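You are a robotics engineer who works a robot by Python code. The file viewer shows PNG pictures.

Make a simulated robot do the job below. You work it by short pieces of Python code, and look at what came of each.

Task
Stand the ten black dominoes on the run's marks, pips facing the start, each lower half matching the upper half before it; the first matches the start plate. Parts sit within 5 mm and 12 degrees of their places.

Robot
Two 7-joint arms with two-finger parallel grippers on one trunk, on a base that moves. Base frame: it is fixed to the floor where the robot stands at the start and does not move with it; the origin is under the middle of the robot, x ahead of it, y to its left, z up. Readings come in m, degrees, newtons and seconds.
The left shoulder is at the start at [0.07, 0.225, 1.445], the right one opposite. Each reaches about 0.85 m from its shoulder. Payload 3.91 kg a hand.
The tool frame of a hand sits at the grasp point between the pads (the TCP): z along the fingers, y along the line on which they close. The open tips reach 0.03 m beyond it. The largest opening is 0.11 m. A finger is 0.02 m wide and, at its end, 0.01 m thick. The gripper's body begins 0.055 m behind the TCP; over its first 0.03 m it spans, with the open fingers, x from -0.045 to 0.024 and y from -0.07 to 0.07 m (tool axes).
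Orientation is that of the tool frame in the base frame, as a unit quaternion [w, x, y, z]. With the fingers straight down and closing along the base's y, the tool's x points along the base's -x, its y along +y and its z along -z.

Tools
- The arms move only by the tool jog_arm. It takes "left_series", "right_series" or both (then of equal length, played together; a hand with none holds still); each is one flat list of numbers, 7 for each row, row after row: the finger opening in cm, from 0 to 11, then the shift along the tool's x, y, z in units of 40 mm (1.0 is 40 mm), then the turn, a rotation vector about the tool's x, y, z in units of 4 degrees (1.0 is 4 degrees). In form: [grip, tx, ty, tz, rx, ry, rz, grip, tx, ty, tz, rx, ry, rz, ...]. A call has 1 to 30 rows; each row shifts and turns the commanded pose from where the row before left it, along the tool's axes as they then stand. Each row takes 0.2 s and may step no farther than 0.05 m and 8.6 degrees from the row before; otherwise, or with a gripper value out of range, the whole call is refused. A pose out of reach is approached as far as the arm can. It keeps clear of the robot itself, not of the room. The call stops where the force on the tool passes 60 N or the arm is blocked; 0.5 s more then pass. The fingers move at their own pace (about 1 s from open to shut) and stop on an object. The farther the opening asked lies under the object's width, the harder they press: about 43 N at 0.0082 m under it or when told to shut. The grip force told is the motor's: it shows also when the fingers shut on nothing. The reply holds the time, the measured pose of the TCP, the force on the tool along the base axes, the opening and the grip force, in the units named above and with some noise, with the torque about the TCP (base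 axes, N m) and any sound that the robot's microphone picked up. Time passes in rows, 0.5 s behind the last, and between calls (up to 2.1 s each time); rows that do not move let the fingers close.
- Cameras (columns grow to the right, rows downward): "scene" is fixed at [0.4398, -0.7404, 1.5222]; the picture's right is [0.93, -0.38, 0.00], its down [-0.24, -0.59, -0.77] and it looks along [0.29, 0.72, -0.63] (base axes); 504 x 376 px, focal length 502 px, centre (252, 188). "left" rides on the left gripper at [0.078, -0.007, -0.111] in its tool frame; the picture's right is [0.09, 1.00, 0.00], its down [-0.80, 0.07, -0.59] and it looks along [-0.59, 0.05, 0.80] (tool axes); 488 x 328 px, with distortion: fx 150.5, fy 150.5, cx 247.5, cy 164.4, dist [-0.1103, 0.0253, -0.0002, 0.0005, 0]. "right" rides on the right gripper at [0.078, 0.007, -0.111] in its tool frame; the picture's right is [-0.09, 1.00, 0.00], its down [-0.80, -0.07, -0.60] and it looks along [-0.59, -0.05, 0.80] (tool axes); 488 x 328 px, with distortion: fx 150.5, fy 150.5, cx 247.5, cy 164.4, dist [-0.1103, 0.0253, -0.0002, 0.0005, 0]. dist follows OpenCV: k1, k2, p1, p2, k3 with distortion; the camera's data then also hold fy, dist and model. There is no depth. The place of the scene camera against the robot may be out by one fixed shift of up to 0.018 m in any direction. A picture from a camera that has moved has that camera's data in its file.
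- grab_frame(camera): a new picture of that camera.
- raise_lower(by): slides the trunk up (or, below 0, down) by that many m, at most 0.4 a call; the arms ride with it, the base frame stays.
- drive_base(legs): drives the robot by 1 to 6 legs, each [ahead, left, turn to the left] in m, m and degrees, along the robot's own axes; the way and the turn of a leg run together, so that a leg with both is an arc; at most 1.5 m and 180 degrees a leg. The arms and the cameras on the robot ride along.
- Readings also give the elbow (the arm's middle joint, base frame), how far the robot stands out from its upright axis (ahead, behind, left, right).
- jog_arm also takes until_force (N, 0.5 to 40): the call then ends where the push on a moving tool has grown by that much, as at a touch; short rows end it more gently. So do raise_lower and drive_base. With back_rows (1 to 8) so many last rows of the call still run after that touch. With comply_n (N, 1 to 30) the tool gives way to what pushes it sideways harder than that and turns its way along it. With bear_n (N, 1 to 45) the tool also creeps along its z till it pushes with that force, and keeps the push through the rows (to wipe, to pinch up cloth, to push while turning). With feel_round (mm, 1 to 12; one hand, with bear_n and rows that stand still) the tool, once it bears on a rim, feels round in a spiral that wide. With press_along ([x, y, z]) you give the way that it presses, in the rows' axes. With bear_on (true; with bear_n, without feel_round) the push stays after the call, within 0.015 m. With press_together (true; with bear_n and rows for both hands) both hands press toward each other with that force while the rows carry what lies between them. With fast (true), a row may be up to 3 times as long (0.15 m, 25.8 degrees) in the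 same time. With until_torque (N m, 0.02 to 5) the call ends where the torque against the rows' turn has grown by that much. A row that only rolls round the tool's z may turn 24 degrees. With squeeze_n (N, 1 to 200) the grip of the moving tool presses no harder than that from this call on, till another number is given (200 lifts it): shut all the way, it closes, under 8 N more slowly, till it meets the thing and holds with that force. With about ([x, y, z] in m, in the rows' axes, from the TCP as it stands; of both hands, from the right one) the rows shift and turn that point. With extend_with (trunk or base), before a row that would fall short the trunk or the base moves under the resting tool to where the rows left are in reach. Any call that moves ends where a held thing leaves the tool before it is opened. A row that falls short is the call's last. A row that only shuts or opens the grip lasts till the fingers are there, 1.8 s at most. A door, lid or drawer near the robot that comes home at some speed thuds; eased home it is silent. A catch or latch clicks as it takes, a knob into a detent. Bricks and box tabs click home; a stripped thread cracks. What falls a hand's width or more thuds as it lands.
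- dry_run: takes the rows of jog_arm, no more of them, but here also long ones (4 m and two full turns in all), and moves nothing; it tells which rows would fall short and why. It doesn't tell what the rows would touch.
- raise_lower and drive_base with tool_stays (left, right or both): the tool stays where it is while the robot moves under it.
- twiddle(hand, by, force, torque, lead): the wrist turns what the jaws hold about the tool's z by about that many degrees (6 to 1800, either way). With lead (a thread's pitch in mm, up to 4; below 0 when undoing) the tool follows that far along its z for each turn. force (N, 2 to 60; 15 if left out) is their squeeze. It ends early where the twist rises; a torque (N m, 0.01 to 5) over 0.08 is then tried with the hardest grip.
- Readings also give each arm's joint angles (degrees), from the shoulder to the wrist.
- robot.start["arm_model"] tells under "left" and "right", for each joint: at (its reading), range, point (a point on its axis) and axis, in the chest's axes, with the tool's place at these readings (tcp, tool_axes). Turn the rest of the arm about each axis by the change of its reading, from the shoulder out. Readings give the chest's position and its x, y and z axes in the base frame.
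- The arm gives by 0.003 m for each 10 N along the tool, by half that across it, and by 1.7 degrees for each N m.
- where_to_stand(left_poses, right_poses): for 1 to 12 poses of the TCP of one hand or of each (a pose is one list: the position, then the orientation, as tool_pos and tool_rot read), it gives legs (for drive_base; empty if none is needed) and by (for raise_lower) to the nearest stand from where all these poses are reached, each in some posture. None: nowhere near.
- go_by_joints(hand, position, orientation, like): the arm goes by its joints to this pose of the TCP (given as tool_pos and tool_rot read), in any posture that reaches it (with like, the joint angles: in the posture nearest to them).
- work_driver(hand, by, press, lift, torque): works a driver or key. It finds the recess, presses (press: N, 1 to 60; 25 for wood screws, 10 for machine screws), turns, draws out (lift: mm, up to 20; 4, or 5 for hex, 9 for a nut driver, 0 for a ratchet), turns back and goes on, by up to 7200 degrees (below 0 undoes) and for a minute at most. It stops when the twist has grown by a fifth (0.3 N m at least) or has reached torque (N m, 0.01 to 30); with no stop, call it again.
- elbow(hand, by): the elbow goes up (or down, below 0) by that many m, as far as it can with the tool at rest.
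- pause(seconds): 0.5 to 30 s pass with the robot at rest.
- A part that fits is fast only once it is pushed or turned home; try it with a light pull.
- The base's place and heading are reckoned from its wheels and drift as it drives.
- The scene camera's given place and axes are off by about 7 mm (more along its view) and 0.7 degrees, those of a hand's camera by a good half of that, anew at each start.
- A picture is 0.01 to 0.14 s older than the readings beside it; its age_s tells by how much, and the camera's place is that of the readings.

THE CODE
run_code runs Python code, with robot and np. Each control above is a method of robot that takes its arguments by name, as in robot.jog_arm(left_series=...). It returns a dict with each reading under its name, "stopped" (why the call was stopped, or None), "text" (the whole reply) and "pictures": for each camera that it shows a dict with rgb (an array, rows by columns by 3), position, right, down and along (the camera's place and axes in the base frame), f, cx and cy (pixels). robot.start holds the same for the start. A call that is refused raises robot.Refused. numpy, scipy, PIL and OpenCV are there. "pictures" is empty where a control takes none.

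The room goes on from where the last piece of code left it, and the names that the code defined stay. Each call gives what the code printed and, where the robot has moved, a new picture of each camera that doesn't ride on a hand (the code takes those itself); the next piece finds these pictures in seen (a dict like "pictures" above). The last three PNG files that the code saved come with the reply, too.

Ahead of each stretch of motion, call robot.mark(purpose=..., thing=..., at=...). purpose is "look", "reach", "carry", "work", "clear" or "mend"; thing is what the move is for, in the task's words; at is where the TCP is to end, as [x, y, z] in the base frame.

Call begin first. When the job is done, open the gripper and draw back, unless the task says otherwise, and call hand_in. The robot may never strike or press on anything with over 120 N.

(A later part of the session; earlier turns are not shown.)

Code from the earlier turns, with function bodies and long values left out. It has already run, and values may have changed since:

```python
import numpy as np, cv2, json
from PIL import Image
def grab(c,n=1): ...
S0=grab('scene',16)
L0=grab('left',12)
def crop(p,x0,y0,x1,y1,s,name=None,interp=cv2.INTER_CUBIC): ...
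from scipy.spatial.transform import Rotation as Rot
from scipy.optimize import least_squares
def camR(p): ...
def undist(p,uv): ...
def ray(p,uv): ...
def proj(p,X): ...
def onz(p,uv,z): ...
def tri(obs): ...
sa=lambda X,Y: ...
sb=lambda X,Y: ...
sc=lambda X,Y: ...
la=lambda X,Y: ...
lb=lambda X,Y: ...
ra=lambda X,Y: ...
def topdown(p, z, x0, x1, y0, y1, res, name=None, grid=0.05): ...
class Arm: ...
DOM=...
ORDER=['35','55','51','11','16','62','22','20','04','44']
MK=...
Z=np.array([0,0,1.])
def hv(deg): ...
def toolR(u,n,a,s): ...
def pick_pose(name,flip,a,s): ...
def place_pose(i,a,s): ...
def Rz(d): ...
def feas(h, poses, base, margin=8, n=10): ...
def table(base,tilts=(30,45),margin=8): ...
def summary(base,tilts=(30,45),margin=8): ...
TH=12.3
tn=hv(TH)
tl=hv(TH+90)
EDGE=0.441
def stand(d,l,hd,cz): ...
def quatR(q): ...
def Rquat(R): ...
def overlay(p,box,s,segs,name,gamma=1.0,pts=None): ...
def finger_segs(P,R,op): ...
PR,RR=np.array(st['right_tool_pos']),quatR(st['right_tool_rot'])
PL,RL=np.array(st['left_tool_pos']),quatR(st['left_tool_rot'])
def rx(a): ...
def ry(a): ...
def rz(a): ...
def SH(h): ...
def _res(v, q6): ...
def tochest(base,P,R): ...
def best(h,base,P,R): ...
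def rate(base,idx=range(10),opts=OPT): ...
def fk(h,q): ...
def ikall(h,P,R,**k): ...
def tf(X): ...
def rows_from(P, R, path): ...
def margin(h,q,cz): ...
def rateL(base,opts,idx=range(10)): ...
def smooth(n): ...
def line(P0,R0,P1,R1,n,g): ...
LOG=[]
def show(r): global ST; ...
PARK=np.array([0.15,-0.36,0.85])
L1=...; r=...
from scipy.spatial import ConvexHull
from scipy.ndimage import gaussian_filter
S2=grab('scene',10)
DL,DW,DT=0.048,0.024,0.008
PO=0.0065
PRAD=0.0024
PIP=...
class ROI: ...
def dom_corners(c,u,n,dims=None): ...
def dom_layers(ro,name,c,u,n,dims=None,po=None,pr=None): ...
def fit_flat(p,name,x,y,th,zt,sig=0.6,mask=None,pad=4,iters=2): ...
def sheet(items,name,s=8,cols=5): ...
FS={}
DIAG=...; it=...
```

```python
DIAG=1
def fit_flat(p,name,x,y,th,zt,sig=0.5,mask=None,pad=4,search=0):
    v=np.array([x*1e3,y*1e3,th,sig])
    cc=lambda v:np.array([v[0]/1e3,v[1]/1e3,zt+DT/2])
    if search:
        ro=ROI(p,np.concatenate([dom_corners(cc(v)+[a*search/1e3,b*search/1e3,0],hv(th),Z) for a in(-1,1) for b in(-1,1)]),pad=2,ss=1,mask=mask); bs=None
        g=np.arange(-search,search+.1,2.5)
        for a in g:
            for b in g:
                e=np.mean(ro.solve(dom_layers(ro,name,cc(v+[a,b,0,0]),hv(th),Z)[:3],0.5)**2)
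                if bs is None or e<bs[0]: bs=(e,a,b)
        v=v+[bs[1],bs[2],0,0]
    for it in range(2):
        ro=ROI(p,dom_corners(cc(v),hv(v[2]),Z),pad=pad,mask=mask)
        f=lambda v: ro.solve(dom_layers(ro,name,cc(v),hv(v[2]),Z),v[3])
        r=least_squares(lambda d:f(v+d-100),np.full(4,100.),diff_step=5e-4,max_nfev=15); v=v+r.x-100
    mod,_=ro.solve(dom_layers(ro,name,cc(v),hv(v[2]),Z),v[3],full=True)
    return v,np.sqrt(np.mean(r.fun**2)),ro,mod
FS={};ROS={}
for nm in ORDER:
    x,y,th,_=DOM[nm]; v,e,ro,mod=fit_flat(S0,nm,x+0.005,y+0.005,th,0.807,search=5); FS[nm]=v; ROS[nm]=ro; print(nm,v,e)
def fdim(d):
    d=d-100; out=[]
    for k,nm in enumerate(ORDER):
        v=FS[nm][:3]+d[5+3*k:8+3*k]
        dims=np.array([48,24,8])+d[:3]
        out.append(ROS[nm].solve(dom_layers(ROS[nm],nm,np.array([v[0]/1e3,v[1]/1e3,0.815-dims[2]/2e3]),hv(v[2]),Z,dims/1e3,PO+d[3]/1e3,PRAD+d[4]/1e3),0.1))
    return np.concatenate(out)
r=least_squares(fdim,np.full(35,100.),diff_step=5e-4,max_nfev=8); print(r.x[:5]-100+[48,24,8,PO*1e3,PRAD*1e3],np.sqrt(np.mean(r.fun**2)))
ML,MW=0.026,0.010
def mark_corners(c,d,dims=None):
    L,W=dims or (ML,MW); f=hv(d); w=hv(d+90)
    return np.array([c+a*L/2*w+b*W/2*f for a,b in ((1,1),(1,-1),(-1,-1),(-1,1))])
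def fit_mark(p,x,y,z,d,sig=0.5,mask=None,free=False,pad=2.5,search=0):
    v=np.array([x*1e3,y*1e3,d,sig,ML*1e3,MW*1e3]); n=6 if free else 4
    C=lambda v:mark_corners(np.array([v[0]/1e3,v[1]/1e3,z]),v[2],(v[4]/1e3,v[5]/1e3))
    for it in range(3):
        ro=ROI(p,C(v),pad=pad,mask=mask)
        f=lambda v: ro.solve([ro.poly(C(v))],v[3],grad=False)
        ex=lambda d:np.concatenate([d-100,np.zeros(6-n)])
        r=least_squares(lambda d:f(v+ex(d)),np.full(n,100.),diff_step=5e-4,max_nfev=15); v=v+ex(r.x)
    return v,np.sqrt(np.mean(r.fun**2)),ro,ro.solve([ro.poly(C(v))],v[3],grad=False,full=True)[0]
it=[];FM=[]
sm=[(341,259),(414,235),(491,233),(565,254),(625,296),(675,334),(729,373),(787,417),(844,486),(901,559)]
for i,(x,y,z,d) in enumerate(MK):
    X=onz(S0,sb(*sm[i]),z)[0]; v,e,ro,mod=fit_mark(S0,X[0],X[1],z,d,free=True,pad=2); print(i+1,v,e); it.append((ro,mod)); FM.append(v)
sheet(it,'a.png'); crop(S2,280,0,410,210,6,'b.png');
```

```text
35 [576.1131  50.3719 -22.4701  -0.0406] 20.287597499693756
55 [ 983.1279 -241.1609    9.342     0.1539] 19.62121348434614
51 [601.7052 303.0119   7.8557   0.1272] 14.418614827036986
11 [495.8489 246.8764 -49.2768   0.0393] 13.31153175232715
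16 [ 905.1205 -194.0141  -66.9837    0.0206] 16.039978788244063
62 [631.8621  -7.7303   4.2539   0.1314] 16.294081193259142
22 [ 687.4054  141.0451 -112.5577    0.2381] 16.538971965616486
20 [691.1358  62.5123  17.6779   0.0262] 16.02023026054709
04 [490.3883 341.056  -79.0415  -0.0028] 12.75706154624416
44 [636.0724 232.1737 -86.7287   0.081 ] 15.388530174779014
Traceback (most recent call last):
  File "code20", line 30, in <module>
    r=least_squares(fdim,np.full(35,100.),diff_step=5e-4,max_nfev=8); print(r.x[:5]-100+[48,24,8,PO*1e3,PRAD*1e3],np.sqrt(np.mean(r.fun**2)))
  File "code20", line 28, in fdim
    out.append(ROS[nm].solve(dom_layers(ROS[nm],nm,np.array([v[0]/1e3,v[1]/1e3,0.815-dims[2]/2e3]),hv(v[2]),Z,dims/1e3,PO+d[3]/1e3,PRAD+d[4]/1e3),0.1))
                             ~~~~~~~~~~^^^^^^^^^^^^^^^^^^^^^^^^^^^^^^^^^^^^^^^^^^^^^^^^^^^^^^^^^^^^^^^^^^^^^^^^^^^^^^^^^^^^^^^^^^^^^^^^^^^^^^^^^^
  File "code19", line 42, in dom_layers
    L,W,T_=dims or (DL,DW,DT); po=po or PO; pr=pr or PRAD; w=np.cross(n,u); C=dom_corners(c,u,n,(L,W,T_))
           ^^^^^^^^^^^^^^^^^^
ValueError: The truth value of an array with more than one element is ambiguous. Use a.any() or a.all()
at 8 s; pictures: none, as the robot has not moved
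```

```python
def fdim(d):
    d=d-100; out=[]
    for k,nm in enumerate(ORDER):
        v=FS[nm][:3]+d[5+3*k:8+3*k]
        dims=np.array([48,24,8])+d[:3]
        out.append(ROS[nm].solve(dom_layers(ROS[nm],nm,np.array([v[0]/1e3,v[1]/1e3,0.815-dims[2]/2e3]),hv(v[2]),Z,tuple(dims/1e3),PO+d[3]/1e3,PRAD+d[4]/1e3),0.1))
    return np.concatenate(out)
r=least_squares(fdim,np.full(35,100.),diff_step=5e-4,max_nfev=8); print(r.x[:5]-100+[48,24,8,PO*1e3,PRAD*1e3],np.sqrt(np.mean(r.fun**2)))
ML,MW=0.026,0.010
def mark_corners(c,d,dims=None):
    L,W=dims or (ML,MW); f=hv(d); w=hv(d+90)
    return np.array([c+a*L/2*w+b*W/2*f for a,b in ((1,1),(1,-1),(-1,-1),(-1,1))])
def fit_mark(p,x,y,z,d,sig=0.5,mask=None,free=False,pad=2.5,search=0):
    v=np.array([x*1e3,y*1e3,d,sig,ML*1e3,MW*1e3]); n=6 if free else 4
    C=lambda v:mark_corners(np.array([v[0]/1e3,v[1]/1e3,z]),v[2],(v[4]/1e3,v[5]/1e3))
    for it in range(3):
        ro=ROI(p,C(v),pad=pad,mask=mask)
        f=lambda v: ro.solve([ro.poly(C(v))],v[3],grad=False)
        ex=lambda d:np.concatenate([d-100,np.zeros(6-n)])
        r=least_squares(lambda d:f(v+ex(d)),np.full(n,100.),diff_step=5e-4,max_nfev=15); v=v+ex(r.x)
    return v,np.sqrt(np.mean(r.fun**2)),ro,ro.solve([ro.poly(C(v))],v[3],grad=False,full=True)[0]
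it=[];FM=[]
sm=[(341,259),(414,235),(491,233),(565,254),(625,296),(675,334),(729,373),(787,417),(844,486),(901,559)]
for i,(x,y,z,d) in enumerate(MK):
    X=onz(S0,sb(*sm[i]),z)[0]; v,e,ro,mod=fit_mark(S0,X[0],X[1],z,d,free=True,pad=2); print(i+1,v,e); it.append((ro,mod)); FM.append(v)
sheet(it,'a.png'); crop(S2,280,0,410,210,6,'b.png');
print(S2['position'],S2['along'])
```

```text
[48.4138 23.1146  7.8996  6.8118  2.5197] 14.551122401100981
1 [ 643.7928 -117.707    12.5438    0.1453   26.8712   11.1477] 12.646556994712359
2 [ 674.0847 -116.3106   -8.9447    0.0605   27.3479   11.1434] 14.529877473277693
3 [ 701.8722 -126.9251  -31.8005   -0.0428   27.5768   11.1731] 15.142981856371188
4 [ 723.8549 -147.4767  -54.6258   -0.0772   27.6688   11.1553] 13.98337319051959
5 [ 736.1566 -174.898   -77.3163    0.1005   27.4448   11.2661] 14.301470786909764
6 [ 741.9227 -205.132   -76.4737   -0.0151   28.3295   12.1652] 11.06937217969861
7 [ 748.6424 -234.4073  -76.5823    0.0173   28.1144   12.1058] 10.629811417316091
8 [ 755.2534 -263.807   -76.6932   -0.0374   28.001    12.0844] 10.30125030744729
9 [ 762.0343 -293.0094  -76.6206    0.0422   28.0459   11.9855] 11.32689581436439
10 [ 768.5714 -322.1978  -76.4229   -0.0235   28.2338   11.9075] 10.732969095032264
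[ 0.4398 -0.7404  1.5222] [ 0.291   0.7166 -0.6338]
at 8 s; pictures: a.png, b.png
```

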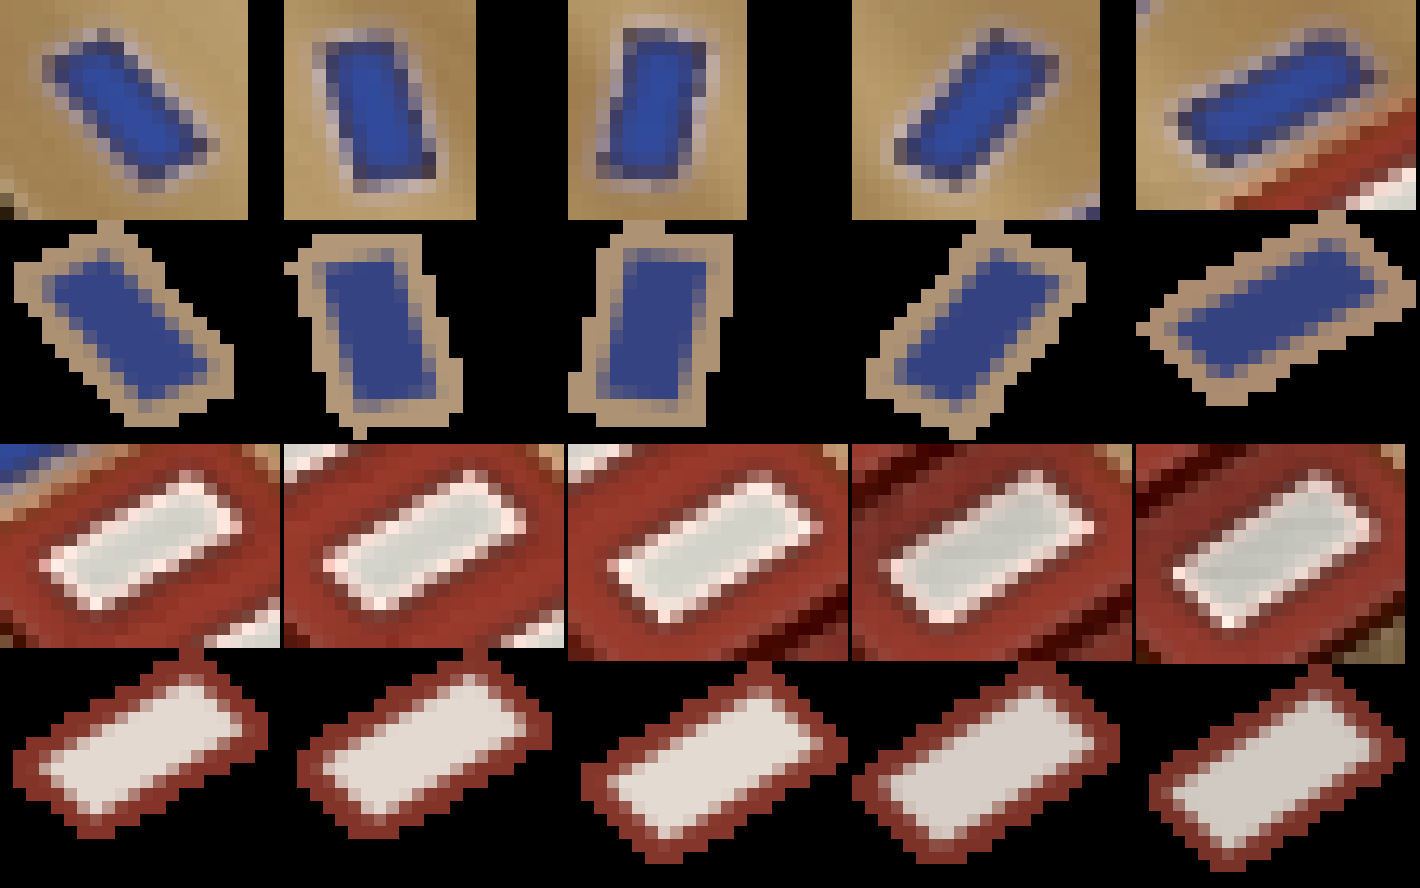

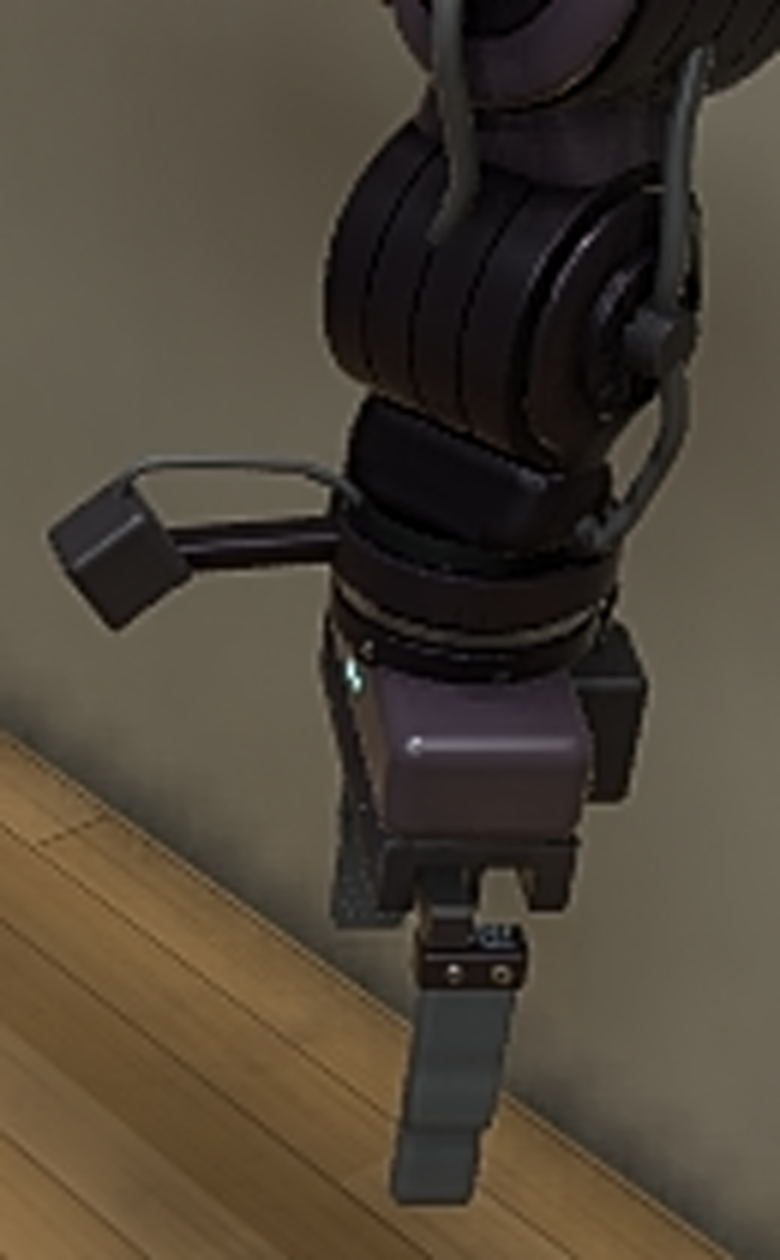

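```python
ML,MW=0.028,0.012; PO=0.0068; PRAD=0.0025
# nominal mount of the left camera in the tool frame, from the start data
RMT=RL.T@camR(L0); PMT=np.array([0.078,-0.007,-0.111]); print(RL.T@(L0['position']-PL),RMT)
print(quatR(ST['left_tool_rot']).T@(L1['position']-ST['left_tool_pos']),quatR(ST['left_tool_rot']).T@camR(L1))
r=robot.grab_frame(camera='left'); print({k:v for k,v in r['pictures']['left'].items() if k!='rgb'})
CAL=dict(hand=np.zeros(6),scene=np.zeros(6),odo=np.zeros(6),zt=0.806,zb=0.8175,step=0.007)
CAL['dom']={nm:np.array([FS[nm][0]/1e3,FS[nm][1]/1e3,FS[nm][2]]) for nm in ORDER}
CAL['mk']=[np.array([v[0]/1e3,v[1]/1e3,v[2]]) for v in FM]
LEV=[0,0,0,0,0,1,2,3,2,1]
def mz(i,C=None): C=C or CAL; return C['zb']+LEV[i]*C['step']
def fixcam(p,kind,C=None):
    C=C or CAL; q=dict(p); R=camR(p); d=C['scene' if kind=='scene' else 'hand']
    pos=p['position']+R@d[:3]; R=R@Rot.from_rotvec(d[3:]).as_matrix()
    if kind=='pre':
        Q=Rot.from_rotvec(C['odo'][3:]).as_matrix(); pos=Q@pos+C['odo'][:3]; R=Q@R
    q['position']=pos; q['right'],q['down'],q['along']=R.T; return q
def box(P,R,lo,hi): return np.array([P+R@np.array([a,b,c]) for a in(lo[0],hi[0]) for b in(lo[1],hi[1]) for c in(lo[2],hi[2])])
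def paint(m,p,X,grow=2):
    if (((X-p['position'])@p['along'])<0.02).any(): return
    uv=proj(p,X)
    if abs(uv).max()>3000: return
    h=uv[ConvexHull(uv).vertices]-0.5
    cv2.fillConvexPoly(m,np.round(h).astype(np.int32),1); 
    if grow: cv2.polylines(m,[np.round(h).astype(np.int32)],True,1,2*grow)
def hand_mask(p,P,R,op,grow=2,extra=()):
    m=np.zeros(p['rgb'].shape[:2],np.uint8)
    cv2.fillPoly(m,[np.array([(0,328),(100,222),(100,205),(124,174),(364,193),(388,228),(488,328)],np.int32)],1)
    for sy in (1,-1):
        paint(m,p,box(P,R,(-.0105,sy*op/2,0.0),(.0105,sy*(op/2+.0105),.0305)),grow)
        paint(m,p,box(P,R,(-.0105,sy*op/2,-0.03),(.0105,sy*(op/2+.017),.012)),grow)
        paint(m,p,box(P,R,(-.012,sy*op/2,-0.055),(.012,sy*(op/2+.02),-.03)),grow)
    for X in extra: paint(m,p,X,grow)
    return m==0
OBS=[]; VIEWS=[]
def visible(p,X,mask,fr=0.97,pad=3):
    c=(X-p['position'])@camR(p)
    if (c[:,2]<0.04).any() or (np.hypot(c[:,0],c[:,1])/c[:,2]).max()>1.7: return False
    uv=proj(p,X); H,W=p['rgb'].shape[:2]
    if uv.min()<pad or (uv[:,0]>W-pad).any() or (uv[:,1]>H-pad).any(): return False
    if mask is None: return True
    m=np.zeros((H,W),np.uint8); paint(m,p,X,0); return mask[m>0].mean()>=fr
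def observe(vi,search=0,name=None,quiet=False):
    V=VIEWS[vi]; p=fixcam(V['p'],V['kind']); global OBS; OBS=[o for o in OBS if o['v']!=vi]; it=[]
    mask=None
    if V['kind']!='scene':
        pp=fixcam(V['p'],'hand'); mask=hand_mask(pp,V['P'],V['R'],V['op'],extra=V.get('extra',()))
    for nm in V['doms']:
        x,y,th=CAL['dom'][nm]; c=np.array([x,y,CAL['zt']+DT/2]); X=dom_corners(c,hv(th),Z)
        dist=np.linalg.norm(c-p['position']); el=(p['position'][2]-c[2])/dist
        if not visible(p,X,mask) or (V['kind']!='scene' and (dist>0.55 or el<0.3)): continue
        v,e,ro,mod=fit_flat(p,nm,x,y,th,CAL['zt'],mask=mask,search=search); it.append((ro,mod))
        OBS.append(dict(v=vi,t='d',k=nm,uv=proj(p,[v[0]/1e3,v[1]/1e3,CAL['zt']+0.0065])[0],th=v[2],w=p['f']/dist*el,e=e))
        if not quiet: print(vi,nm,np.round([v[0]-x*1e3,v[1]-y*1e3,v[2]-th,v[3],e],2))
    for i in V['marks']:
        x,y,d=CAL['mk'][i]; c=np.array([x,y,mz(i)]); X=mark_corners(c,d)
        dist=np.linalg.norm(c-p['position']); el=(p['position'][2]-c[2])/dist
        if not visible(p,X,mask) or (V['kind']!='scene' and (dist>0.45 or el<0.45)): continue
        v,e,ro,mod=fit_mark(p,x,y,mz(i),d,mask=mask,pad=2 if p['f']/dist*el<900 else 3); it.append((ro,mod))
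        OBS.append(dict(v=vi,t='m',k=i,uv=proj(p,[v[0]/1e3,v[1]/1e3,mz(i)])[0],th=v[2],w=p['f']/dist*el,e=e))
        if not quiet: print(vi,'m',i+1,np.round([v[0]-x*1e3,v[1]-y*1e3,v[2]-d,v[3],e],2))
    if name and it: sheet(it,name)
VIEWS.append(dict(p=S0,kind='scene',doms=list(ORDER),marks=range(10)))
VIEWS.append(dict(p=L0,kind='pre',P=PL,R=RL,op=.11,doms=list(ORDER),marks=range(10)))
VIEWS.append(dict(p=L1,kind='hand',P=np.array(ST['left_tool_pos']),R=quatR(ST['left_tool_rot']),op=.11,doms=list(ORDER),marks=range(10)))
observe(0,quiet=True)
p=L1; sg=[(np.concatenate([mark_corners(np.array([m[0],m[1],mz(i)]),m[2])]*2)[:5],(0,255,0)) for i,m in enumerate(CAL['mk']) if i>1]
sg+=[(np.concatenate([dom_corners(np.array([*CAL['dom'][nm][:2],.81]),hv(CAL['dom'][nm][2]),Z)[:4]]*2)[:5],(0,255,0)) for nm in ('16','55')]
overlay(L1,(140,0,340,180),6,sg,'a.png');
```

```text
[ 0.0787 -0.0071 -0.1103] [[ 0.0865 -0.8028 -0.5899]
 [ 0.9962  0.0696  0.0514]
 [-0.0003 -0.5922  0.8058]]
[ 0.0777 -0.0077 -0.1109] [[ 0.0891 -0.8016 -0.5912]
 [ 0.996   0.0718  0.0528]
 [ 0.0001 -0.5935  0.8048]]
{'position': array([ 0.759 , -0.1818,  1.1562]), 'right': array([ 0.285 ,  0.9585, -0.0023]), 'down': array([ 0.7728, -0.2284,  0.5921]), 'along': array([ 0.567 , -0.1706, -0.8059]), 'f': 150.5, 'cx': 247.5, 'cy': 164.4, 'fy': 150.5, 'dist': array([-0.1103,  0.0253, -0.0002,  0.0005,  0.    ]), 'model': 'radial', 'age_s': 0.046}
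at 8 s; pictures: a.png
```

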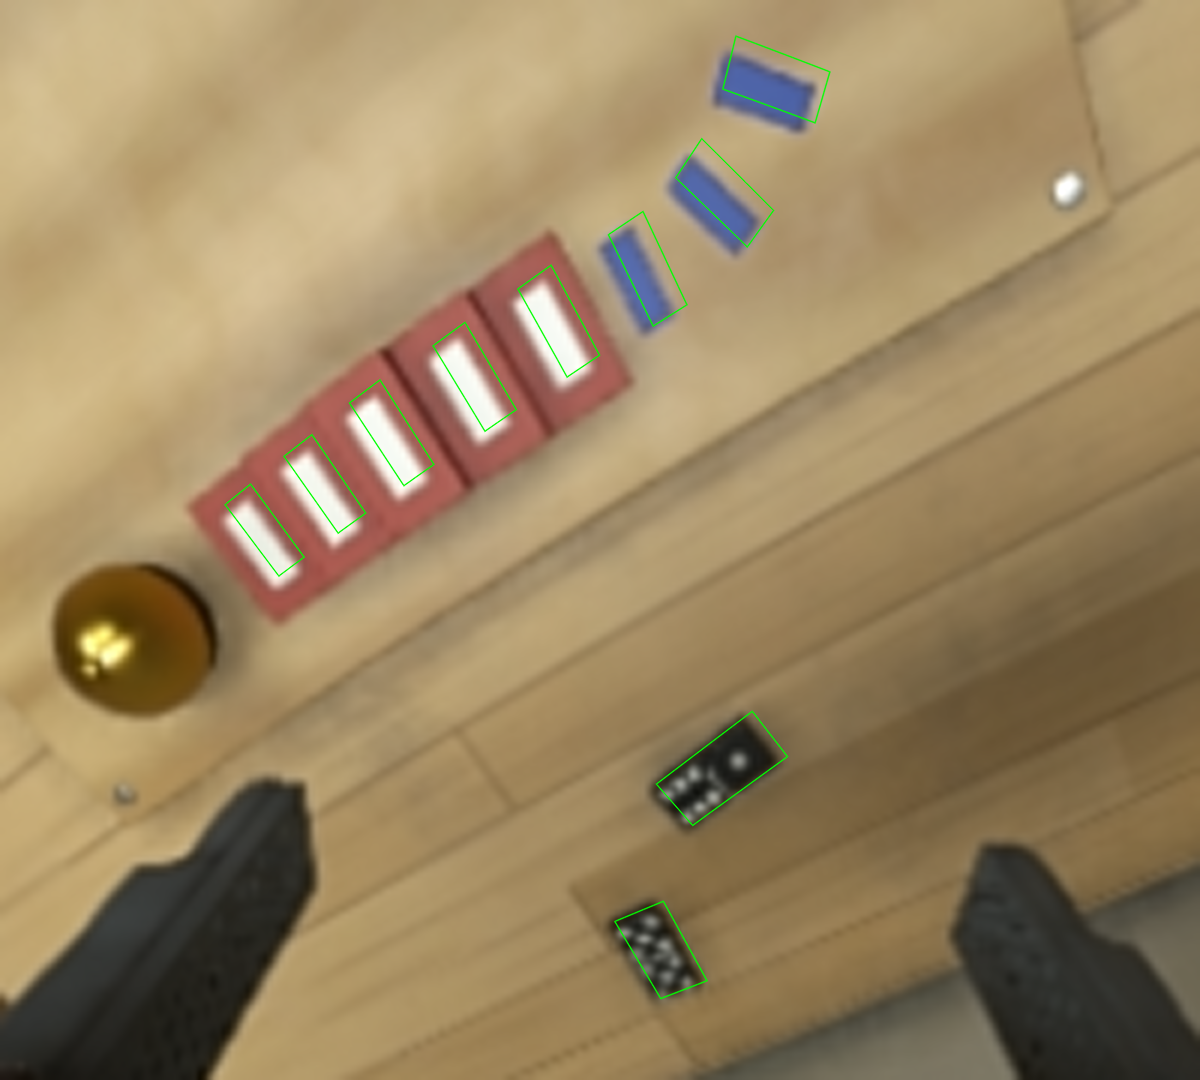

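```python
PAIRS=[(PL,RL,L0),(np.array(ST['left_tool_pos']),quatR(ST['left_tool_rot']),L1)]
def upd_mount():
    global PMT,RMT
    a=np.array([R.T@(p['position']-P) for P,R,p in PAIRS]); PMT=(a.sum(0)+3*np.array([0.078,-0.007,-0.111]))/(len(a)+3)
    RMT=Rot.from_matrix(np.array([R.T@camR(p) for P,R,p in PAIRS])).mean().as_matrix()
upd_mount()
def toolpose(p):
    R=camR(p)@RMT.T; return p['position']-R@PMT,R
EXTRA=[]   # further residual functions of the calibration
def pack(C):
    return np.concatenate([C['hand'],C['scene'],C['odo'],[C['zt'],C['zb'],C['step']]]+[C['dom'][n][:2] for n in ORDER]+[m[:2] for m in C['mk']])
def unpack(x):
    C=dict(hand=x[:6],scene=x[6:12],odo=x[12:18],zt=x[18],zb=x[19],step=x[20])
    C['dom']={n:np.array([x[21+2*k],x[22+2*k],CAL['dom'][n][2]]) for k,n in enumerate(ORDER)}
    C['mk']=[np.array([x[41+2*k],x[42+2*k],CAL['mk'][k][2]]) for k in range(10)]
    return C
def pt(o,C): return np.array([*C['dom'][o['k']][:2],C['zt']+0.0065]) if o['t']=='d' else np.array([*C['mk'][o['k']][:2],mz(o['k'],C)])
def ba_res(x,split=False):
    C=unpack(x); out=[]; per={}
    for vi,V in enumerate(VIEWS):
        oo=[o for o in OBS if o['v']==vi]
        if not oo: continue
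        p=fixcam(V['p'],V['kind'],C); e=proj(p,np.array([pt(o,C) for o in oo]))-np.array([o['uv'] for o in oo]); per[vi]=e
        sg=np.array([o.get('sg',0.2 if o['t']=='d' else 0.15) for o in oo])
        out.append((e/sg[:,None]).ravel())
    if split: return per
    out+=[x[:3]/0.003,x[3:6]/0.007,x[6:9]/0.015,x[9:12]/0.012,x[12:14]/0.01,[x[14]/0.0005],x[15:17]/0.0005,[x[17]/0.01],[(x[20]-0.007)/0.001]]
    for f in EXTRA: out.append(np.atleast_1d(f(C)))
    return np.concatenate(out)
def ba(verbose=True):
    global CAL
    r=least_squares(ba_res,pack(CAL),x_scale=0.001,loss='soft_l1',f_scale=2.0); C=unpack(r.x); sd=np.sqrt(np.diag(np.linalg.inv(r.jac.T@r.jac)))
    CAL=C
    if verbose:
        print('hand',C['hand'][:3]*1e3,np.degrees(C['hand'][3:]),'sd',sd[:3]*1e3)
        print('scene',C['scene'][:3]*1e3,np.degrees(C['scene'][3:]),'odo',C['odo'][:3]*1e3,np.degrees(C['odo'][3:]))
        print('zt,zb,step',r.x[18:21],'sd',sd[18:21]*1e3,'sd dom',np.round(sd[21:41].max()*1e3,2),'sd mk',np.round(sd[41:].max()*1e3,2))
        print('rms px',{k:round(float(np.sqrt(np.mean(e**2))),2) for k,e in ba_res(r.x,True).items()})
def upd_angles():
    for nm in ORDER:
        oo=[o for o in OBS if o['t']=='d' and o['k']==nm]; CAL['dom'][nm][2]=np.average([o['th'] for o in oo],weights=[o['w']**2 for o in oo])
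    for i in range(10):
        oo=[o for o in OBS if o['t']=='m' and o['k']==i]; CAL['mk'][i][2]=np.average([o['th'] for o in oo],weights=[o['w']**2 for o in oo])
observe(2,search=5,name='a.png'); observe(1,search=10,name='b.png'); ba()
for vi in range(3): observe(vi,quiet=True)
ba(); upd_angles()
for nm in ORDER: print(nm,CAL['dom'][nm])
for m in CAL['mk']: print(m)
```

```text
2 55 [ 2.75 -3.54  0.89  0.6   7.37]
2 16 [ 2.65 -3.65  0.26  0.53  6.99]
2 m 3 [ 1.8  -4.06 -0.3   0.66  9.21]
2 m 4 [ 2.23 -3.9   0.46  0.74  8.13]
2 m 5 [ 2.18 -4.21  0.45  0.71  6.95]
2 m 6 [ 3.   -3.16 -0.18  0.62  4.64]
2 m 7 [ 3.15 -3.2  -0.26  0.59  5.12]
2 m 8 [ 3.46 -3.27 -0.64  0.56  3.63]
2 m 9 [ 3.58 -3.44 -0.71  0.56  4.56]
2 m 10 [ 3.87 -3.44 -0.3   0.57  4.53]
1 51 [-10.17  -5.6    0.34   0.59   7.14]
1 11 [-9.65 -4.23 -0.33  0.64  7.33]
1 04 [-9.82 -5.2   0.59  0.55  6.98]
1 44 [-10.5   -5.43   0.67   0.59   7.97]
hand [-0.1417 -0.4039  0.1214] [-0.2446  0.0199  0.0362] sd [2.9728 2.9522 2.9617]
scene [ 7.9137 -5.1228 -7.3024] [-0.4256 -0.2212  0.0011] odo [8.5425 0.4923 0.0578] [ 0.0007 -0.0014  0.1465]
zt,zb,step [0.8047 0.8159 0.0071] sd [6.0793 6.0642 0.2431] sd dom 8.44 sd mk 3.78
rms px {0: 0.02, 1: 0.03, 2: 0.02}
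hand [-0.1586 -0.408   0.1224] [-0.2614  0.0262  0.0394] sd [2.9728 2.9525 2.9616]
scene [ 8.0801 -5.5704 -6.8735] [-0.4482 -0.2223  0.0082] odo [8.3822 0.6691 0.0588] [ 0.0007 -0.0015  0.0953]
zt,zb,step [0.8048 0.816  0.0071] sd [6.0622 6.0403 0.2407] sd dom 8.24 sd mk 3.7
rms px {0: 0.02, 1: 0.03, 2: 0.02}
35 [  0.5779   0.0475 -22.3669]
55 [ 0.9884 -0.2454  9.7631]
51 [0.6024 0.2994 8.0958]
11 [  0.4963   0.2442 -49.2812]
16 [  0.9098  -0.1981 -66.7098]
62 [ 0.6341 -0.011   4.2045]
22 [   0.6893    0.1377 -111.8912]
20 [ 0.6934  0.0592 17.5498]
04 [  0.4906   0.3379 -78.5064]
44 [  0.6371   0.2286 -86.194 ]
[ 0.6464 -0.1218 13.0276]
[ 0.677  -0.1203 -9.0462]
[  0.7048  -0.1311 -31.9532]
[  0.7272  -0.1516 -54.4195]
[  0.7396  -0.1793 -77.0399]
[  0.7461  -0.2087 -76.5938]
[  0.753   -0.2381 -76.792 ]
[  0.7599  -0.2676 -77.0629]
[  0.7668  -0.297  -76.9828]
[  0.7736  -0.3264 -76.5559]
at 8 s; pictures: a.png, b.png
```

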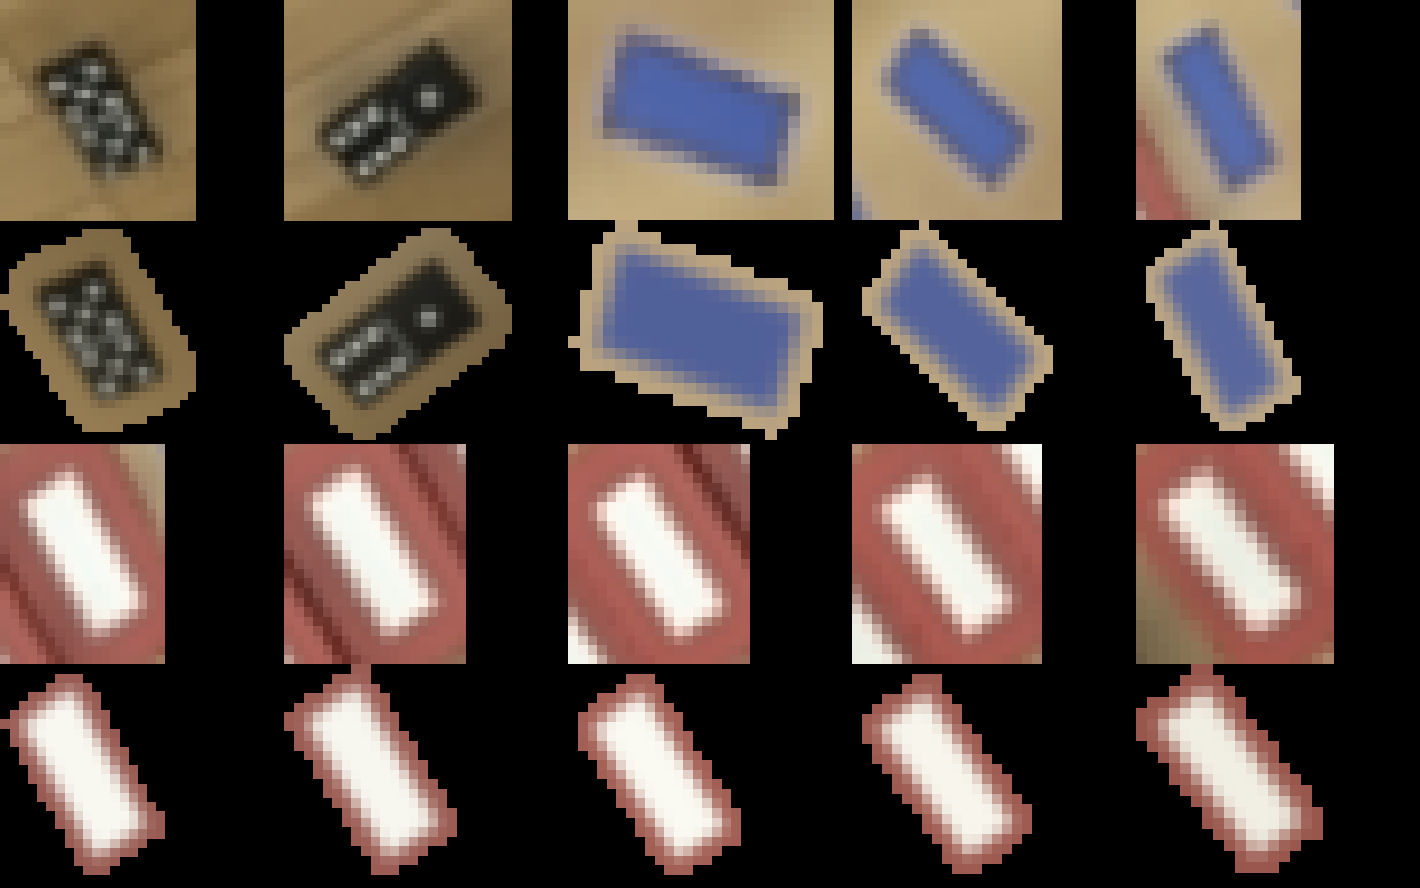

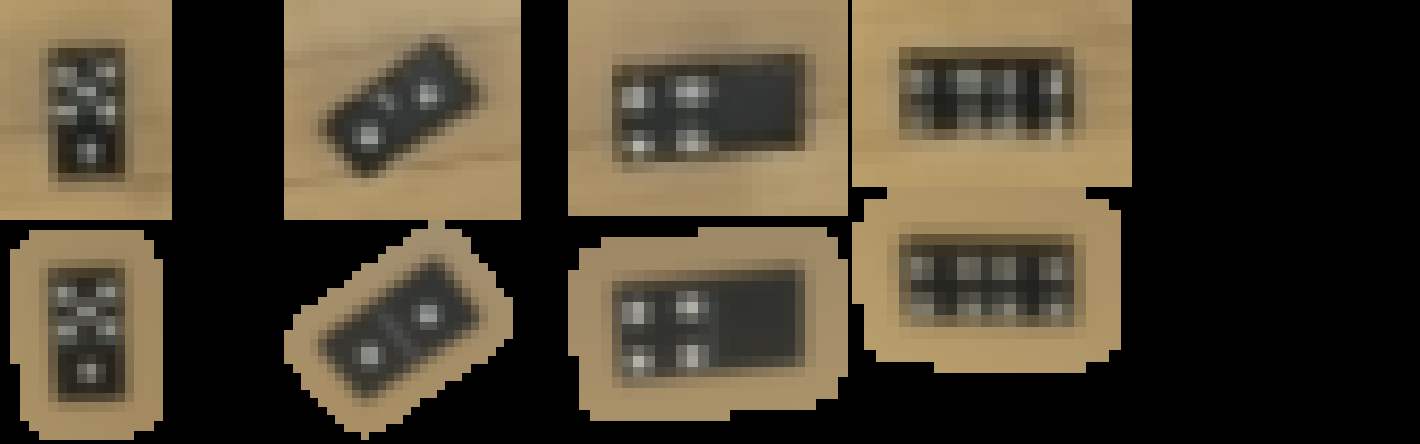

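```python
BASE=(0.3593,-0.3015,-21.7,1.390)
def Rct(chi,tau):
    t=np.radians(tau); z=-Z*np.cos(t)+hv(chi)*np.sin(t); x=hv(chi)*np.cos(t)+Z*np.sin(t); return np.array([x,np.cross(z,x),z]).T
APEX=0.015; GAP=0.0008
def pick_ct(nm,f,a,s):
    psi=CAL['dom'][nm][2]+180*f; return (psi+180,a) if s>0 else (psi,-a)
def place_ct(i,a,s):
    d=CAL['mk'][i][2]; return (d+180,a-90) if s>0 else (d,90-a)
def grasp_off(a):
    # TCP in domino coordinates (along u, along n) from the domino's centre
    a=np.radians(a)
    return APEX-0.01*np.cos(a)+0.03*np.sin(a), GAP-DT/2+0.01*np.sin(a)+0.03*np.cos(a)
def pick_pose(nm,f,a,s):
    x,y,th=CAL['dom'][nm]; gu,gn=grasp_off(a)
    return np.array([x,y,CAL['zt']+DT/2])+hv(th+180*f)*gu+Z*gn,Rct(*pick_ct(nm,f,a,s))
def place_pose(i,a,s):
    x,y,d=CAL['mk'][i]; gu,gn=grasp_off(a)
    return np.array([x,y,mz(i)+DL/2])+Z*gu-hv(d)*gn,Rct(*place_ct(i,a,s))
o=rateL(BASE,[(35,1),(42,1),(50,1),(30,-1),(40,-1)])
for i in range(9,-1,-1):
    print(i+1,ORDER[i])
    for sc_,m,D,a,s,f,q2,q1 in sorted(o[i],key=lambda t:(t[5],-t[4],t[3])):
        print(f'   a{a} s{s:+d} f{f} m{m:3.0f} D{D:4.0f}',np.round(np.degrees(q2)).astype(int),np.round(np.degrees(q1)).astype(int))
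```

```text
Traceback (most recent call last):
  File "code15", line 9, in rateL
    q1=ikall(h,*tochest(base,*place_pose(i,a,s))); m1=margin(h,q1,base[3]); q1=q1[m1>3]; m1=m1[m1>3]
  File "code12", line 9, in ikall
    q=_ik0(h,P,R,**k)
  File "code11", line 13, in ikall
    f=_res(v[:,None,:],Q6[None,:])[0]
      ~~~~^^^^^^^^^^^^^^^^^^^^^^^^
  File "code10", line 22, in _res
    d2=x*x+y*y+z*z; cb=(d2-L1**2-L2**2)/(2*L1*L2); q4=np.arccos(np.clip(cb,-1,1))+OFF
                           ~~^^~
TypeError: unsupported operand type(s) for ** or pow(): 'dict' and 'int'
at 8 s; pictures: none, as the robot has not moved
```

```python
LV1=L1; L1=np.hypot(.02,.3); L2=np.hypot(.02,.285)
o=rateL(BASE,[(35,1),(42,1),(50,1),(30,-1),(40,-1)])
for i in range(9,-1,-1):
    print(i+1,ORDER[i])
    for sc_,m,D,a,s,f,q2,q1 in sorted(o[i],key=lambda t:(t[5],-t[4],t[3])):
        print(f'   a{a} s{s:+d} f{f} m{m:3.0f} D{D:4.0f}',np.round(np.degrees(q2)).astype(int),np.round(np.degrees(q1)).astype(int))
```

```text
10 44
   a35 s+1 f0 m 49 D  44 [-16  82 -57  94 -35 -42  33] [-17  40 -21  95 -31   2  14]
   a42 s+1 f0 m 39 D  41 [-15  77 -54  91 -45 -51  36] [-17  36 -16  99 -37 -10  14]
   a50 s+1 f0 m 28 D  38 [-13  69 -51  86 -56 -61  40] [-16  33 -13 101 -44 -23  15]
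   a30 s-1 f0 m 27 D  46 [  29   86 -108   94  -28  -34 -146] [  28   59  -95   93   17   12 -135]
   a40 s-1 f0 m 28 D  43 [  40   78 -119   92  -41  -42 -132] [  20   61  -77  100   -1    1 -140]
   a35 s+1 f1 m 18 D 140 [ -29   69  -56   38   13   67 -154] [-18   2  19  89 -66 -22 -15]
   a30 s-1 f1 m 25 D 117 [-41  69 -25  45 -29  56  -9] [  46   56 -120   92   29    9 -126]
9 04
   a35 s+1 f0 m 33 D  38 [   8   83 -114   85   -7  -30   42] [  44   64 -114   99   20    8   50]
   a42 s+1 f0 m 27 D  36 [-39  80 -57  84 -17 -39  36] [-18  49 -23 102 -29  -3  21]
   a50 s+1 f0 m 26 D  33 [-40  74 -49  82 -27 -49  36] [-18  43 -17 105 -39 -17  21]
   a30 s-1 f0 m 25 D  36 [  12   84 -122   84    0  -24 -140] [  46   60 -121   94   30   12 -128]
   a40 s-1 f0 m 29 D  37 [  14   81 -118   85  -14  -35 -134] [  50   64 -118  102   15    2 -129]
8 20
   a35 s+1 f0 m 27 D  78 [  53   66 -115   64  -57   32  126] [  43   68 -115  101   21   11   48]
   a42 s+1 f0 m 23 D  74 [  54   57 -124   52  -61   45  122] [  47   70 -114  105   11    3   48]
   a50 s+1 f0 m  8 D  81 [  48   41 -139   28  -66   70  112] [  9  70 -62 109 -13  -6  40]
   a30 s-1 f0 m 27 D  81 [  43   72 -100   71  -57   22  -54] [  33   67 -106   97   23   17 -134]
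   a40 s-1 f0 m 24 D  75 [  54   60 -121   56  -60   41  -57] [  46   70 -115  104   14    5 -132]
7 22
   a35 s+1 f0 m 27 D  59 [-25  78 -47 103 -19 -58  -2] [-30  26  11  95 -57   1  -3]
   a42 s+1 f0 m 26 D  59 [-25  73 -46 102 -12 -68  -9] [-30  24  12 100 -58 -10   0]
   a50 s+1 f0 m 31 D  62 [-20  68 -56  99   8 -78 -26] [-30  32   6 105 -53 -17   9]
   a30 s-1 f0 m 23 D 186 [-43   1  27 104  17 -53  57] [  43   67 -123   94   33   18 -129]
   a40 s-1 f0 m 21 D  69 [  47   72 -126  101  -34  -60 -150] [  49   71 -121  103   18    9 -132]
   a35 s+1 f1 m 26 D  96 [  0  71 -58  46 -53  50 144] [  43   70 -118   99   24   14   48]
   a42 s+1 f1 m 21 D 147 [  21   69 -117   41   28   70 -150] [-29  19  16  99 -63 -13  -3]
   a30 s-1 f1 m 25 D  92 [-20  70 -27  53 -59  35 -39] [  39   68 -117   95   31   19 -130]
   a40 s-1 f1 m 25 D 117 [ 17  72 -92  45 -27  65 -15] [  49   71 -121  103   18    9 -132]
6 62
   a35 s+1 f0 m 26 D  84 [  51   67 -112   85  -58   14  130] [  36   72 -113   97   25   18   46]
   a42 s+1 f0 m 24 D  82 [  56   60 -120   77  -60   24  129] [  47   74 -121  102   18   10   46]
   a50 s+1 f0 m 20 D  76 [  57   51 -126   65  -64   37  124] [  57   75 -127  107    9    1   48]
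   a30 s-1 f0 m 26 D  84 [ 37  72 -94  90 -58   4 -51] [  22   71  -99   93   26   25 -135]
   a40 s-1 f0 m 26 D  84 [  57   62 -121   80  -58   22  -50] [  44   74 -119  101   20   12 -134]
5 16
   a35 s+1 f0 m 16 D  99 [ 34   6 -24  36   0 -96 -33] [-31  23  21  88 -67   3 -12]
   a30 s-1 f0 m 21 D 249 [ 30   6 -24  41  28 -94 122] [  38   69 -124   89   39   26 -128]
4 11
   a35 s+1 f0 m 27 D  60 [ -4  84 -82  91 -37 -22  70] [-39  66 -37 101  23  13  39]
   a42 s+1 f0 m 26 D  66 [ 15  79 -99  87 -47 -23  76] [-40  70 -35 106  19   4  40]
   a50 s+1 f0 m 28 D  72 [  32   70 -119   82  -56  -19   86] [-27  78 -48 111  16  -6  46]
   a30 s-1 f0 m 26 D  53 [ -19   86  -70   93  -28  -19 -112] [ -40   62  -35   97   24   20 -142]
   a40 s-1 f0 m 28 D  65 [  12   80  -97   89  -44  -22 -105] [ -38   70  -37  105   21    7 -140]
   a35 s+1 f1 m 14 D 104 [ -12   31  129   35   51 -101  -21] [-44   9  27  98 -52   3  -7]
   a42 s+1 f1 m 10 D 125 [ -55   44  -17   30   21   74 -141] [-31 -10  47 100 -72 -21 -16]
   a30 s-1 f1 m 21 D 203 [125 123 126  42  57  40  72] [  -9   70  -78   95   44   15 -130]
   a40 s-1 f1 m 11 D 119 [-55  45   0  31 -34  70  -7] [  27   75 -117  103   43    0 -126]
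3 51
   a35 s+1 f0 m 20 D 100 [ -8  32  62  40   0 -93 -40] [-46  56 -38 105  41   2  40]
   a30 s-1 f0 m 22 D  81 [  31   71 -124   42  -32   47  -70] [ -42   55  -43  100   47    8 -138]
   a40 s-1 f0 m  5 D  81 [  28   59 -142   25  -19   67  -56] [  -8   69  -88  106   56  -13 -128]
2 55
   a35 s+1 f1 m 21 D  91 [ 46  39 -89  72 -24 -49 -51] [-45  43 -46 104  60  -8  39]
   a42 s+1 f1 m 24 D  90 [  50   37 -100   73  -15  -54  -48] [-40  51 -52 110  60 -19  42]
   a50 s+1 f1 m 25 D  86 [  57   32 -118   72  -11  -59  -36] [-28  61 -65 115  59 -33  50]
   a30 s-1 f1 m 21 D 150 [  7  -2  -3  70  28 -49   9] [ -45   39  -45  100   62   -1 -141]
   a40 s-1 f1 m 23 D 153 [  3   0  -9  71  31 -38  14] [ -43   48  -49  108   60  -16 -140]
1 35
   a35 s+1 f0 m 16 D 123 [  57   68 -127   95  -55   -2  115] [-49  20 -38 102  68  -7  32]
   a42 s+1 f0 m 17 D 129 [  56   62 -125   88  -62    4  115] [-48  26 -40 108  67 -18  32]
   a50 s+1 f0 m 16 D 130 [  55   54 -127   78  -68   13  114] [-50  29 -38 115  62 -28  32]
   a30 s-1 f0 m 17 D 117 [  57   72 -127   99  -51   -7  -66] [ -49   15  -35   98   66    2 -148]
   a40 s-1 f0 m 16 D 126 [  59   62 -131   90  -58    4  -63] [ -48   24  -40  107   68  -15 -148]
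at 8 s; pictures: none, as the robot has not moved
```

```python
APEX=0.014
LYING=set(ORDER); STANDING={}   # mark index -> name
def ct_of(R):
    y=R[:,1]; chi=np.degrees(np.arctan2(y[1],y[0]))+90
    return chi,np.degrees(np.arctan2(R[:,2]@hv(chi),-R[2,2]))
def sstep(t): t=np.clip(t,0,1); return t*t*(3-2*t)
def bez(cp,s):
    cp=np.array(cp); n=len(cp)-1; from math import comb
    return sum(comb(n,k)*((1-s)**(n-k)*s**k)[:,None]*cp[k] for k in range(n+1))
def curve(cp,R0,R1,dchi=None,win=(0.05,0.9),twin=None,N=240):
    s=np.linspace(0,1,N); P=bez(cp,s); c0,t0=ct_of(R0); c1,t1=ct_of(R1); d=(c1-c0+180)%360-180
    if dchi is not None: d=d+360*round((dchi-d)/360)
    w=sstep((s-win[0])/(win[1]-win[0])); twin=twin or win; wt=sstep((s-twin[0])/(twin[1]-twin[0]))
    e0=Rot.from_matrix(Rct(c0,t0).T@R0).as_rotvec(); e1=Rot.from_matrix(Rct(c1,t1).T@R1).as_rotvec()
    R=np.array([Rct(c0+d*a,t0+(t1-t0)*b)@Rot.from_rotvec(e0*(1-a)+e1*a).as_matrix() for a,b in zip(w,wt)])
    return P,R
def timed(P,R,v=0.044,w=7.6,r0=3.0,r1=4.0):
    dp=np.linalg.norm(np.diff(P,axis=0),axis=1)/v; dr=np.degrees(Rot.from_matrix(R[:-1].transpose(0,2,1)@R[1:]).magnitude())/w
    L=np.concatenate([[0],np.cumsum((dp**4+dr**4)**.25)]); T_=L[-1]
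    n=int(np.ceil(max(T_+(r0+r1)/2,2*np.sqrt(T_*(r0+r1)/2)))); t=np.linspace(0,n,n*20+1)
    vel=np.minimum(1,np.minimum(t/r0,(n-t)/r1)); c=np.concatenate([[0],np.cumsum((vel[1:]+vel[:-1])/2)]); c=c/c[-1]*T_
    k=np.interp(c[20::20],L,np.arange(len(L))); out=[]
    for kk in k:
        i=min(int(kk),len(L)-2); f=kk-i
        out.append((P[i]*(1-f)+P[i+1]*f,R[i]@Rot.from_rotvec(f*Rot.from_matrix(R[i].T@R[i+1]).as_rotvec()).as_matrix()))
    return out
def surf(lo,hi,d=0.006):
    g=[np.linspace(min(a,b),max(a,b),max(2,int(abs(b-a)/d)+1)) for a,b in zip(lo,hi)]
    X=np.stack(np.meshgrid(*g,indexing='ij'),-1); m=np.ones(X.shape[:3],bool); m[1:-1,1:-1,1:-1]=False; return X[m]
ang=np.linspace(0,2*np.pi,20,endpoint=False)
_b=[surf((-.024,-.075,-.115),(.024,.075,-.055),.01),surf((-.046,-.03,-.115),(-.024,.03,-.07),.01)]
_b+=[np.stack([.045*np.cos(ang),.045*np.sin(ang),np.full(20,z)],1) for z in(-.115,-.135)]
_b+=[np.array([0,0,-.19])+.06*np.stack([np.cos(ang)*np.cos(e),np.sin(ang)*np.cos(e),np.full(20,np.sin(e))],1) for e in np.radians([-60,-30,0,30,60])]
_b+=[PMT+surf((-.016,-.016,-.028),(.016,.016,.002),.008)@RMT.T]
BODY=np.concatenate(_b)
def finger_pts(op): return np.concatenate([np.concatenate([surf((-.01,s*op/2,0),(.01,s*(op/2+.01),.03),.004),surf((-.011,s*op/2,-.055),(.011,s*(op/2+.018),.01),.006)]) for s in(1,-1)])
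def obstacles(skip=()):
    ob={}; d=np.mean([m[2] for m in CAL['mk'][4:]]); zt=CAL['zt']; zb=CAL['zb']
    ob['table']=(np.array([*(tn*(EDGE+.27)-tl*.23)[:2],zt-.5]),Rz(TH),np.array([.28,2,.5]))
    ob['wall']=(np.array([*(tn*(EDGE+.535+.5))[:2],1]),Rz(TH),np.array([.5,2,1]))
    ob['board']=(np.array([.696,-.262,zb-.01]),Rz(d),np.array([.212,.112,.01]))
    for i in range(5,10): ob[f'step{i+1}']=(np.array([*CAL['mk'][i][:2],mz(i)-.02]),Rz(d),np.array([.015,.025,.02]))
    ob['bell']=(np.array([*CAL['mk'][9][:2],zb+.03])+hv(d)*.055,Rz(d),np.array([.028,.028,.03]))
    for nm in LYING: x,y,th=CAL['dom'][nm]; ob[nm]=(np.array([x,y,zt+DT/2]),Rz(th),np.array([DL,DW,DT])/2)
    for i in STANDING: x,y,th=CAL['mk'][i]; ob[f'up{i+1}']=(np.array([x,y,mz(i)+DL/2]),Rz(th),np.array([DT,DW,DL])/2)
    return {k:v for k,v in ob.items() if k not in skip}
def clearance(poses,op,held=None,skip=(),top=4):
    parts={'body':BODY,'finger':finger_pts(op)}
    if held is not None: parts['held']=held[0]+surf((-DL/2,-DW/2,-DT/2),(DL/2,DW/2,DT/2),.004)@held[1].T
    res=[]; Ps=np.array([p for p,R in poses]); Rs=np.array([R for p,R in poses])
    for pn,pts in parts.items():
        X=Ps[:,None]+np.einsum('nij,kj->nki',Rs,pts)
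        for on,(c,Ro,hs) in obstacles(skip).items():
            q=abs((X-c)@Ro)-hs; dd=(np.linalg.norm(np.maximum(q,0),axis=2)+np.minimum(q.max(2),0)).min(1); res.append((round(float(dd.min())*1e3,1),pn,on,f'{dd.argmin()}/{len(dd)}'))
    return sorted(res)[:top]
def now():
    return toolpose(robot.grab_frame(camera='left')['pictures']['left'])
def mkrows(P0,R0,poses,grip):
    g=grip if hasattr(grip,'__len__') else [grip]*len(poses)
    return rows_from(P0,R0,[(p,R,gg) for (p,R),gg in zip(poses,g)])
def dry(P0,R0,poses,grip=4.4):
    if len(poses)>30: poses=[poses[int(round(k))] for k in np.linspace(len(poses)/30-1,len(poses)-1,30).clip(0)]
    return robot.dry_run(left_series=mkrows(P0,R0,poses,grip))['text']
P0,R0_=now(); print(P0,ct_of(R0_))
Pg,Rg=pick_pose('44',0,45,1); Ppre=Pg-Rg[:,2]*0.03+Z*0.035
P,R=curve([P0,P0*0.7+Ppre*0.3+Z*.03,Ppre+Z*0.06-Rg[:,2]*0.05,Ppre],R0_,Rg,win=(0,0.95)); path=timed(P,R); print(len(path),clearance(path,0.05))
Pp,Rp=place_pose(9,45,1)
P,R=curve([Pg,Pg+Z*.10,Pp+Z*.09-Rp[:,2]*.05,Pp],Rg,Rp); path2=timed(P,R)
print(dry(P0,R0_,path)); print(dry(P0,R0_,path+[(Pg,Rg)]+path2))
```

```text
[ 0.8341 -0.2041  1.0453] (np.float64(158.39963867333338), np.float64(0.04192172070712071))
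17 [(51.9, 'finger', '44', '16/17'), (57.0, 'finger', 'table', '16/17'), (59.5, 'finger', '22', '16/17'), (95.7, 'body', '22', '16/17')]
every row is in reach
every row is in reach
at 8 s; pictures: scene
```

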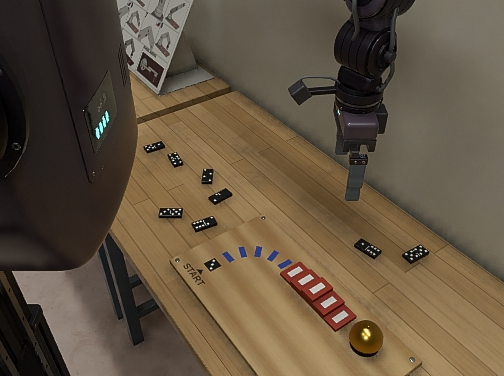

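```python
def jog(poses,grip,P0=None,R0=None,quiet=False,**k):
    if P0 is None: P0,R0=now()
    r=robot.jog_arm(left_series=mkrows(P0,R0,poses,grip),**k); LOG.append(r); global ST; ST=r
    p=robot.grab_frame(camera='left')['pictures']['left']; PAIRS.append((np.array(r['left_tool_pos']),quatR(r['left_tool_rot']),p))
    P,R=toolpose(p); e=P-poses[-1][0]; er=np.degrees(Rot.from_matrix(R@poses[-1][1].T).as_rotvec())
    keep=[l for l in r['text'].split('\n') if not l.startswith(('right','trunk travel','robot x','stands out','chest','left_tool','left_torque','left joints allow'))]
    print(' | '.join(keep)); print('   at',P,'err mm',np.round(e*1e3,1),'deg',np.round(er,2),'chest z',r['chest position'][2])
    return r
def look(n=6,extra=(),name=None):
    p=grab('left',n); P,R=toolpose(p)
    ex=list(extra)+[dom_corners(np.array([*CAL['mk'][i][:2],mz(i)+DL/2]),Z,-hv(CAL['mk'][i][2]),(0.052,0.028,0.012)) for i in STANDING]
    VIEWS.append(dict(p=p,kind='hand',P=P,R=R,op=ST['left_opening'],doms=[n for n in ORDER if n in LYING],marks=[i for i in range(10) if i not in STANDING],extra=ex))
    if name: crop(p,0,0,488,328,3,name)
    return len(VIEWS)-1
robot.mark(purpose='reach',thing='4-4 domino',at=list(Pg))
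r=jog(path,list(np.linspace(11,4.4,9)[1:])+[4.4]*(len(path)-8),P0,R0_)
vi=look(name='left.png'); observe(vi,search=10,name='a.png'); ba()
```

```text
t: 12.3 | left_ft_force: [0.0, 0.9, -0.2] | left_opening: 0.0441 | left_finger_force: 0.1 | left_joint angles: [56.6, 80.5, -129.1, 103.4, -59.6, -48.5, 61.7] | left_elbow: [0.6602, 0.1378, 1.3465]
   at [0.6384 0.1807 0.8908] err mm [-2.   1.4  0.7] deg [-0.15  0.01 -0.03] chest z 1.3894
3 51 [-0.22 -5.54 -0.14  0.52 11.36]
3 11 [-1.34 -5.46 -0.11  0.6   8.78]
3 04 [-1.05 -4.68 -0.61  0.61 10.89]
3 44 [ 0.21 -6.   -0.06  0.51 12.4 ]
hand [-0.9485 -0.6455 -0.0196] [-0.1854  0.0539 -0.1771] sd [2.2625 1.5854 2.8214]
scene [11.8184 -6.2719  2.026 ] [-0.4556 -0.435  -0.0809] odo [11.4837 -5.0608  0.0619] [ 0.0012 -0.0015 -0.008 ]
zt,zb,step [0.8096 0.8209 0.007 ] sd [3.9293 4.0782 0.2022] sd dom 3.07 sd mk 3.33
rms px {0: 0.02, 1: 0.04, 2: 0.02, 3: 0.03}
at 12 s; pictures: scene, left.png, a.png
```

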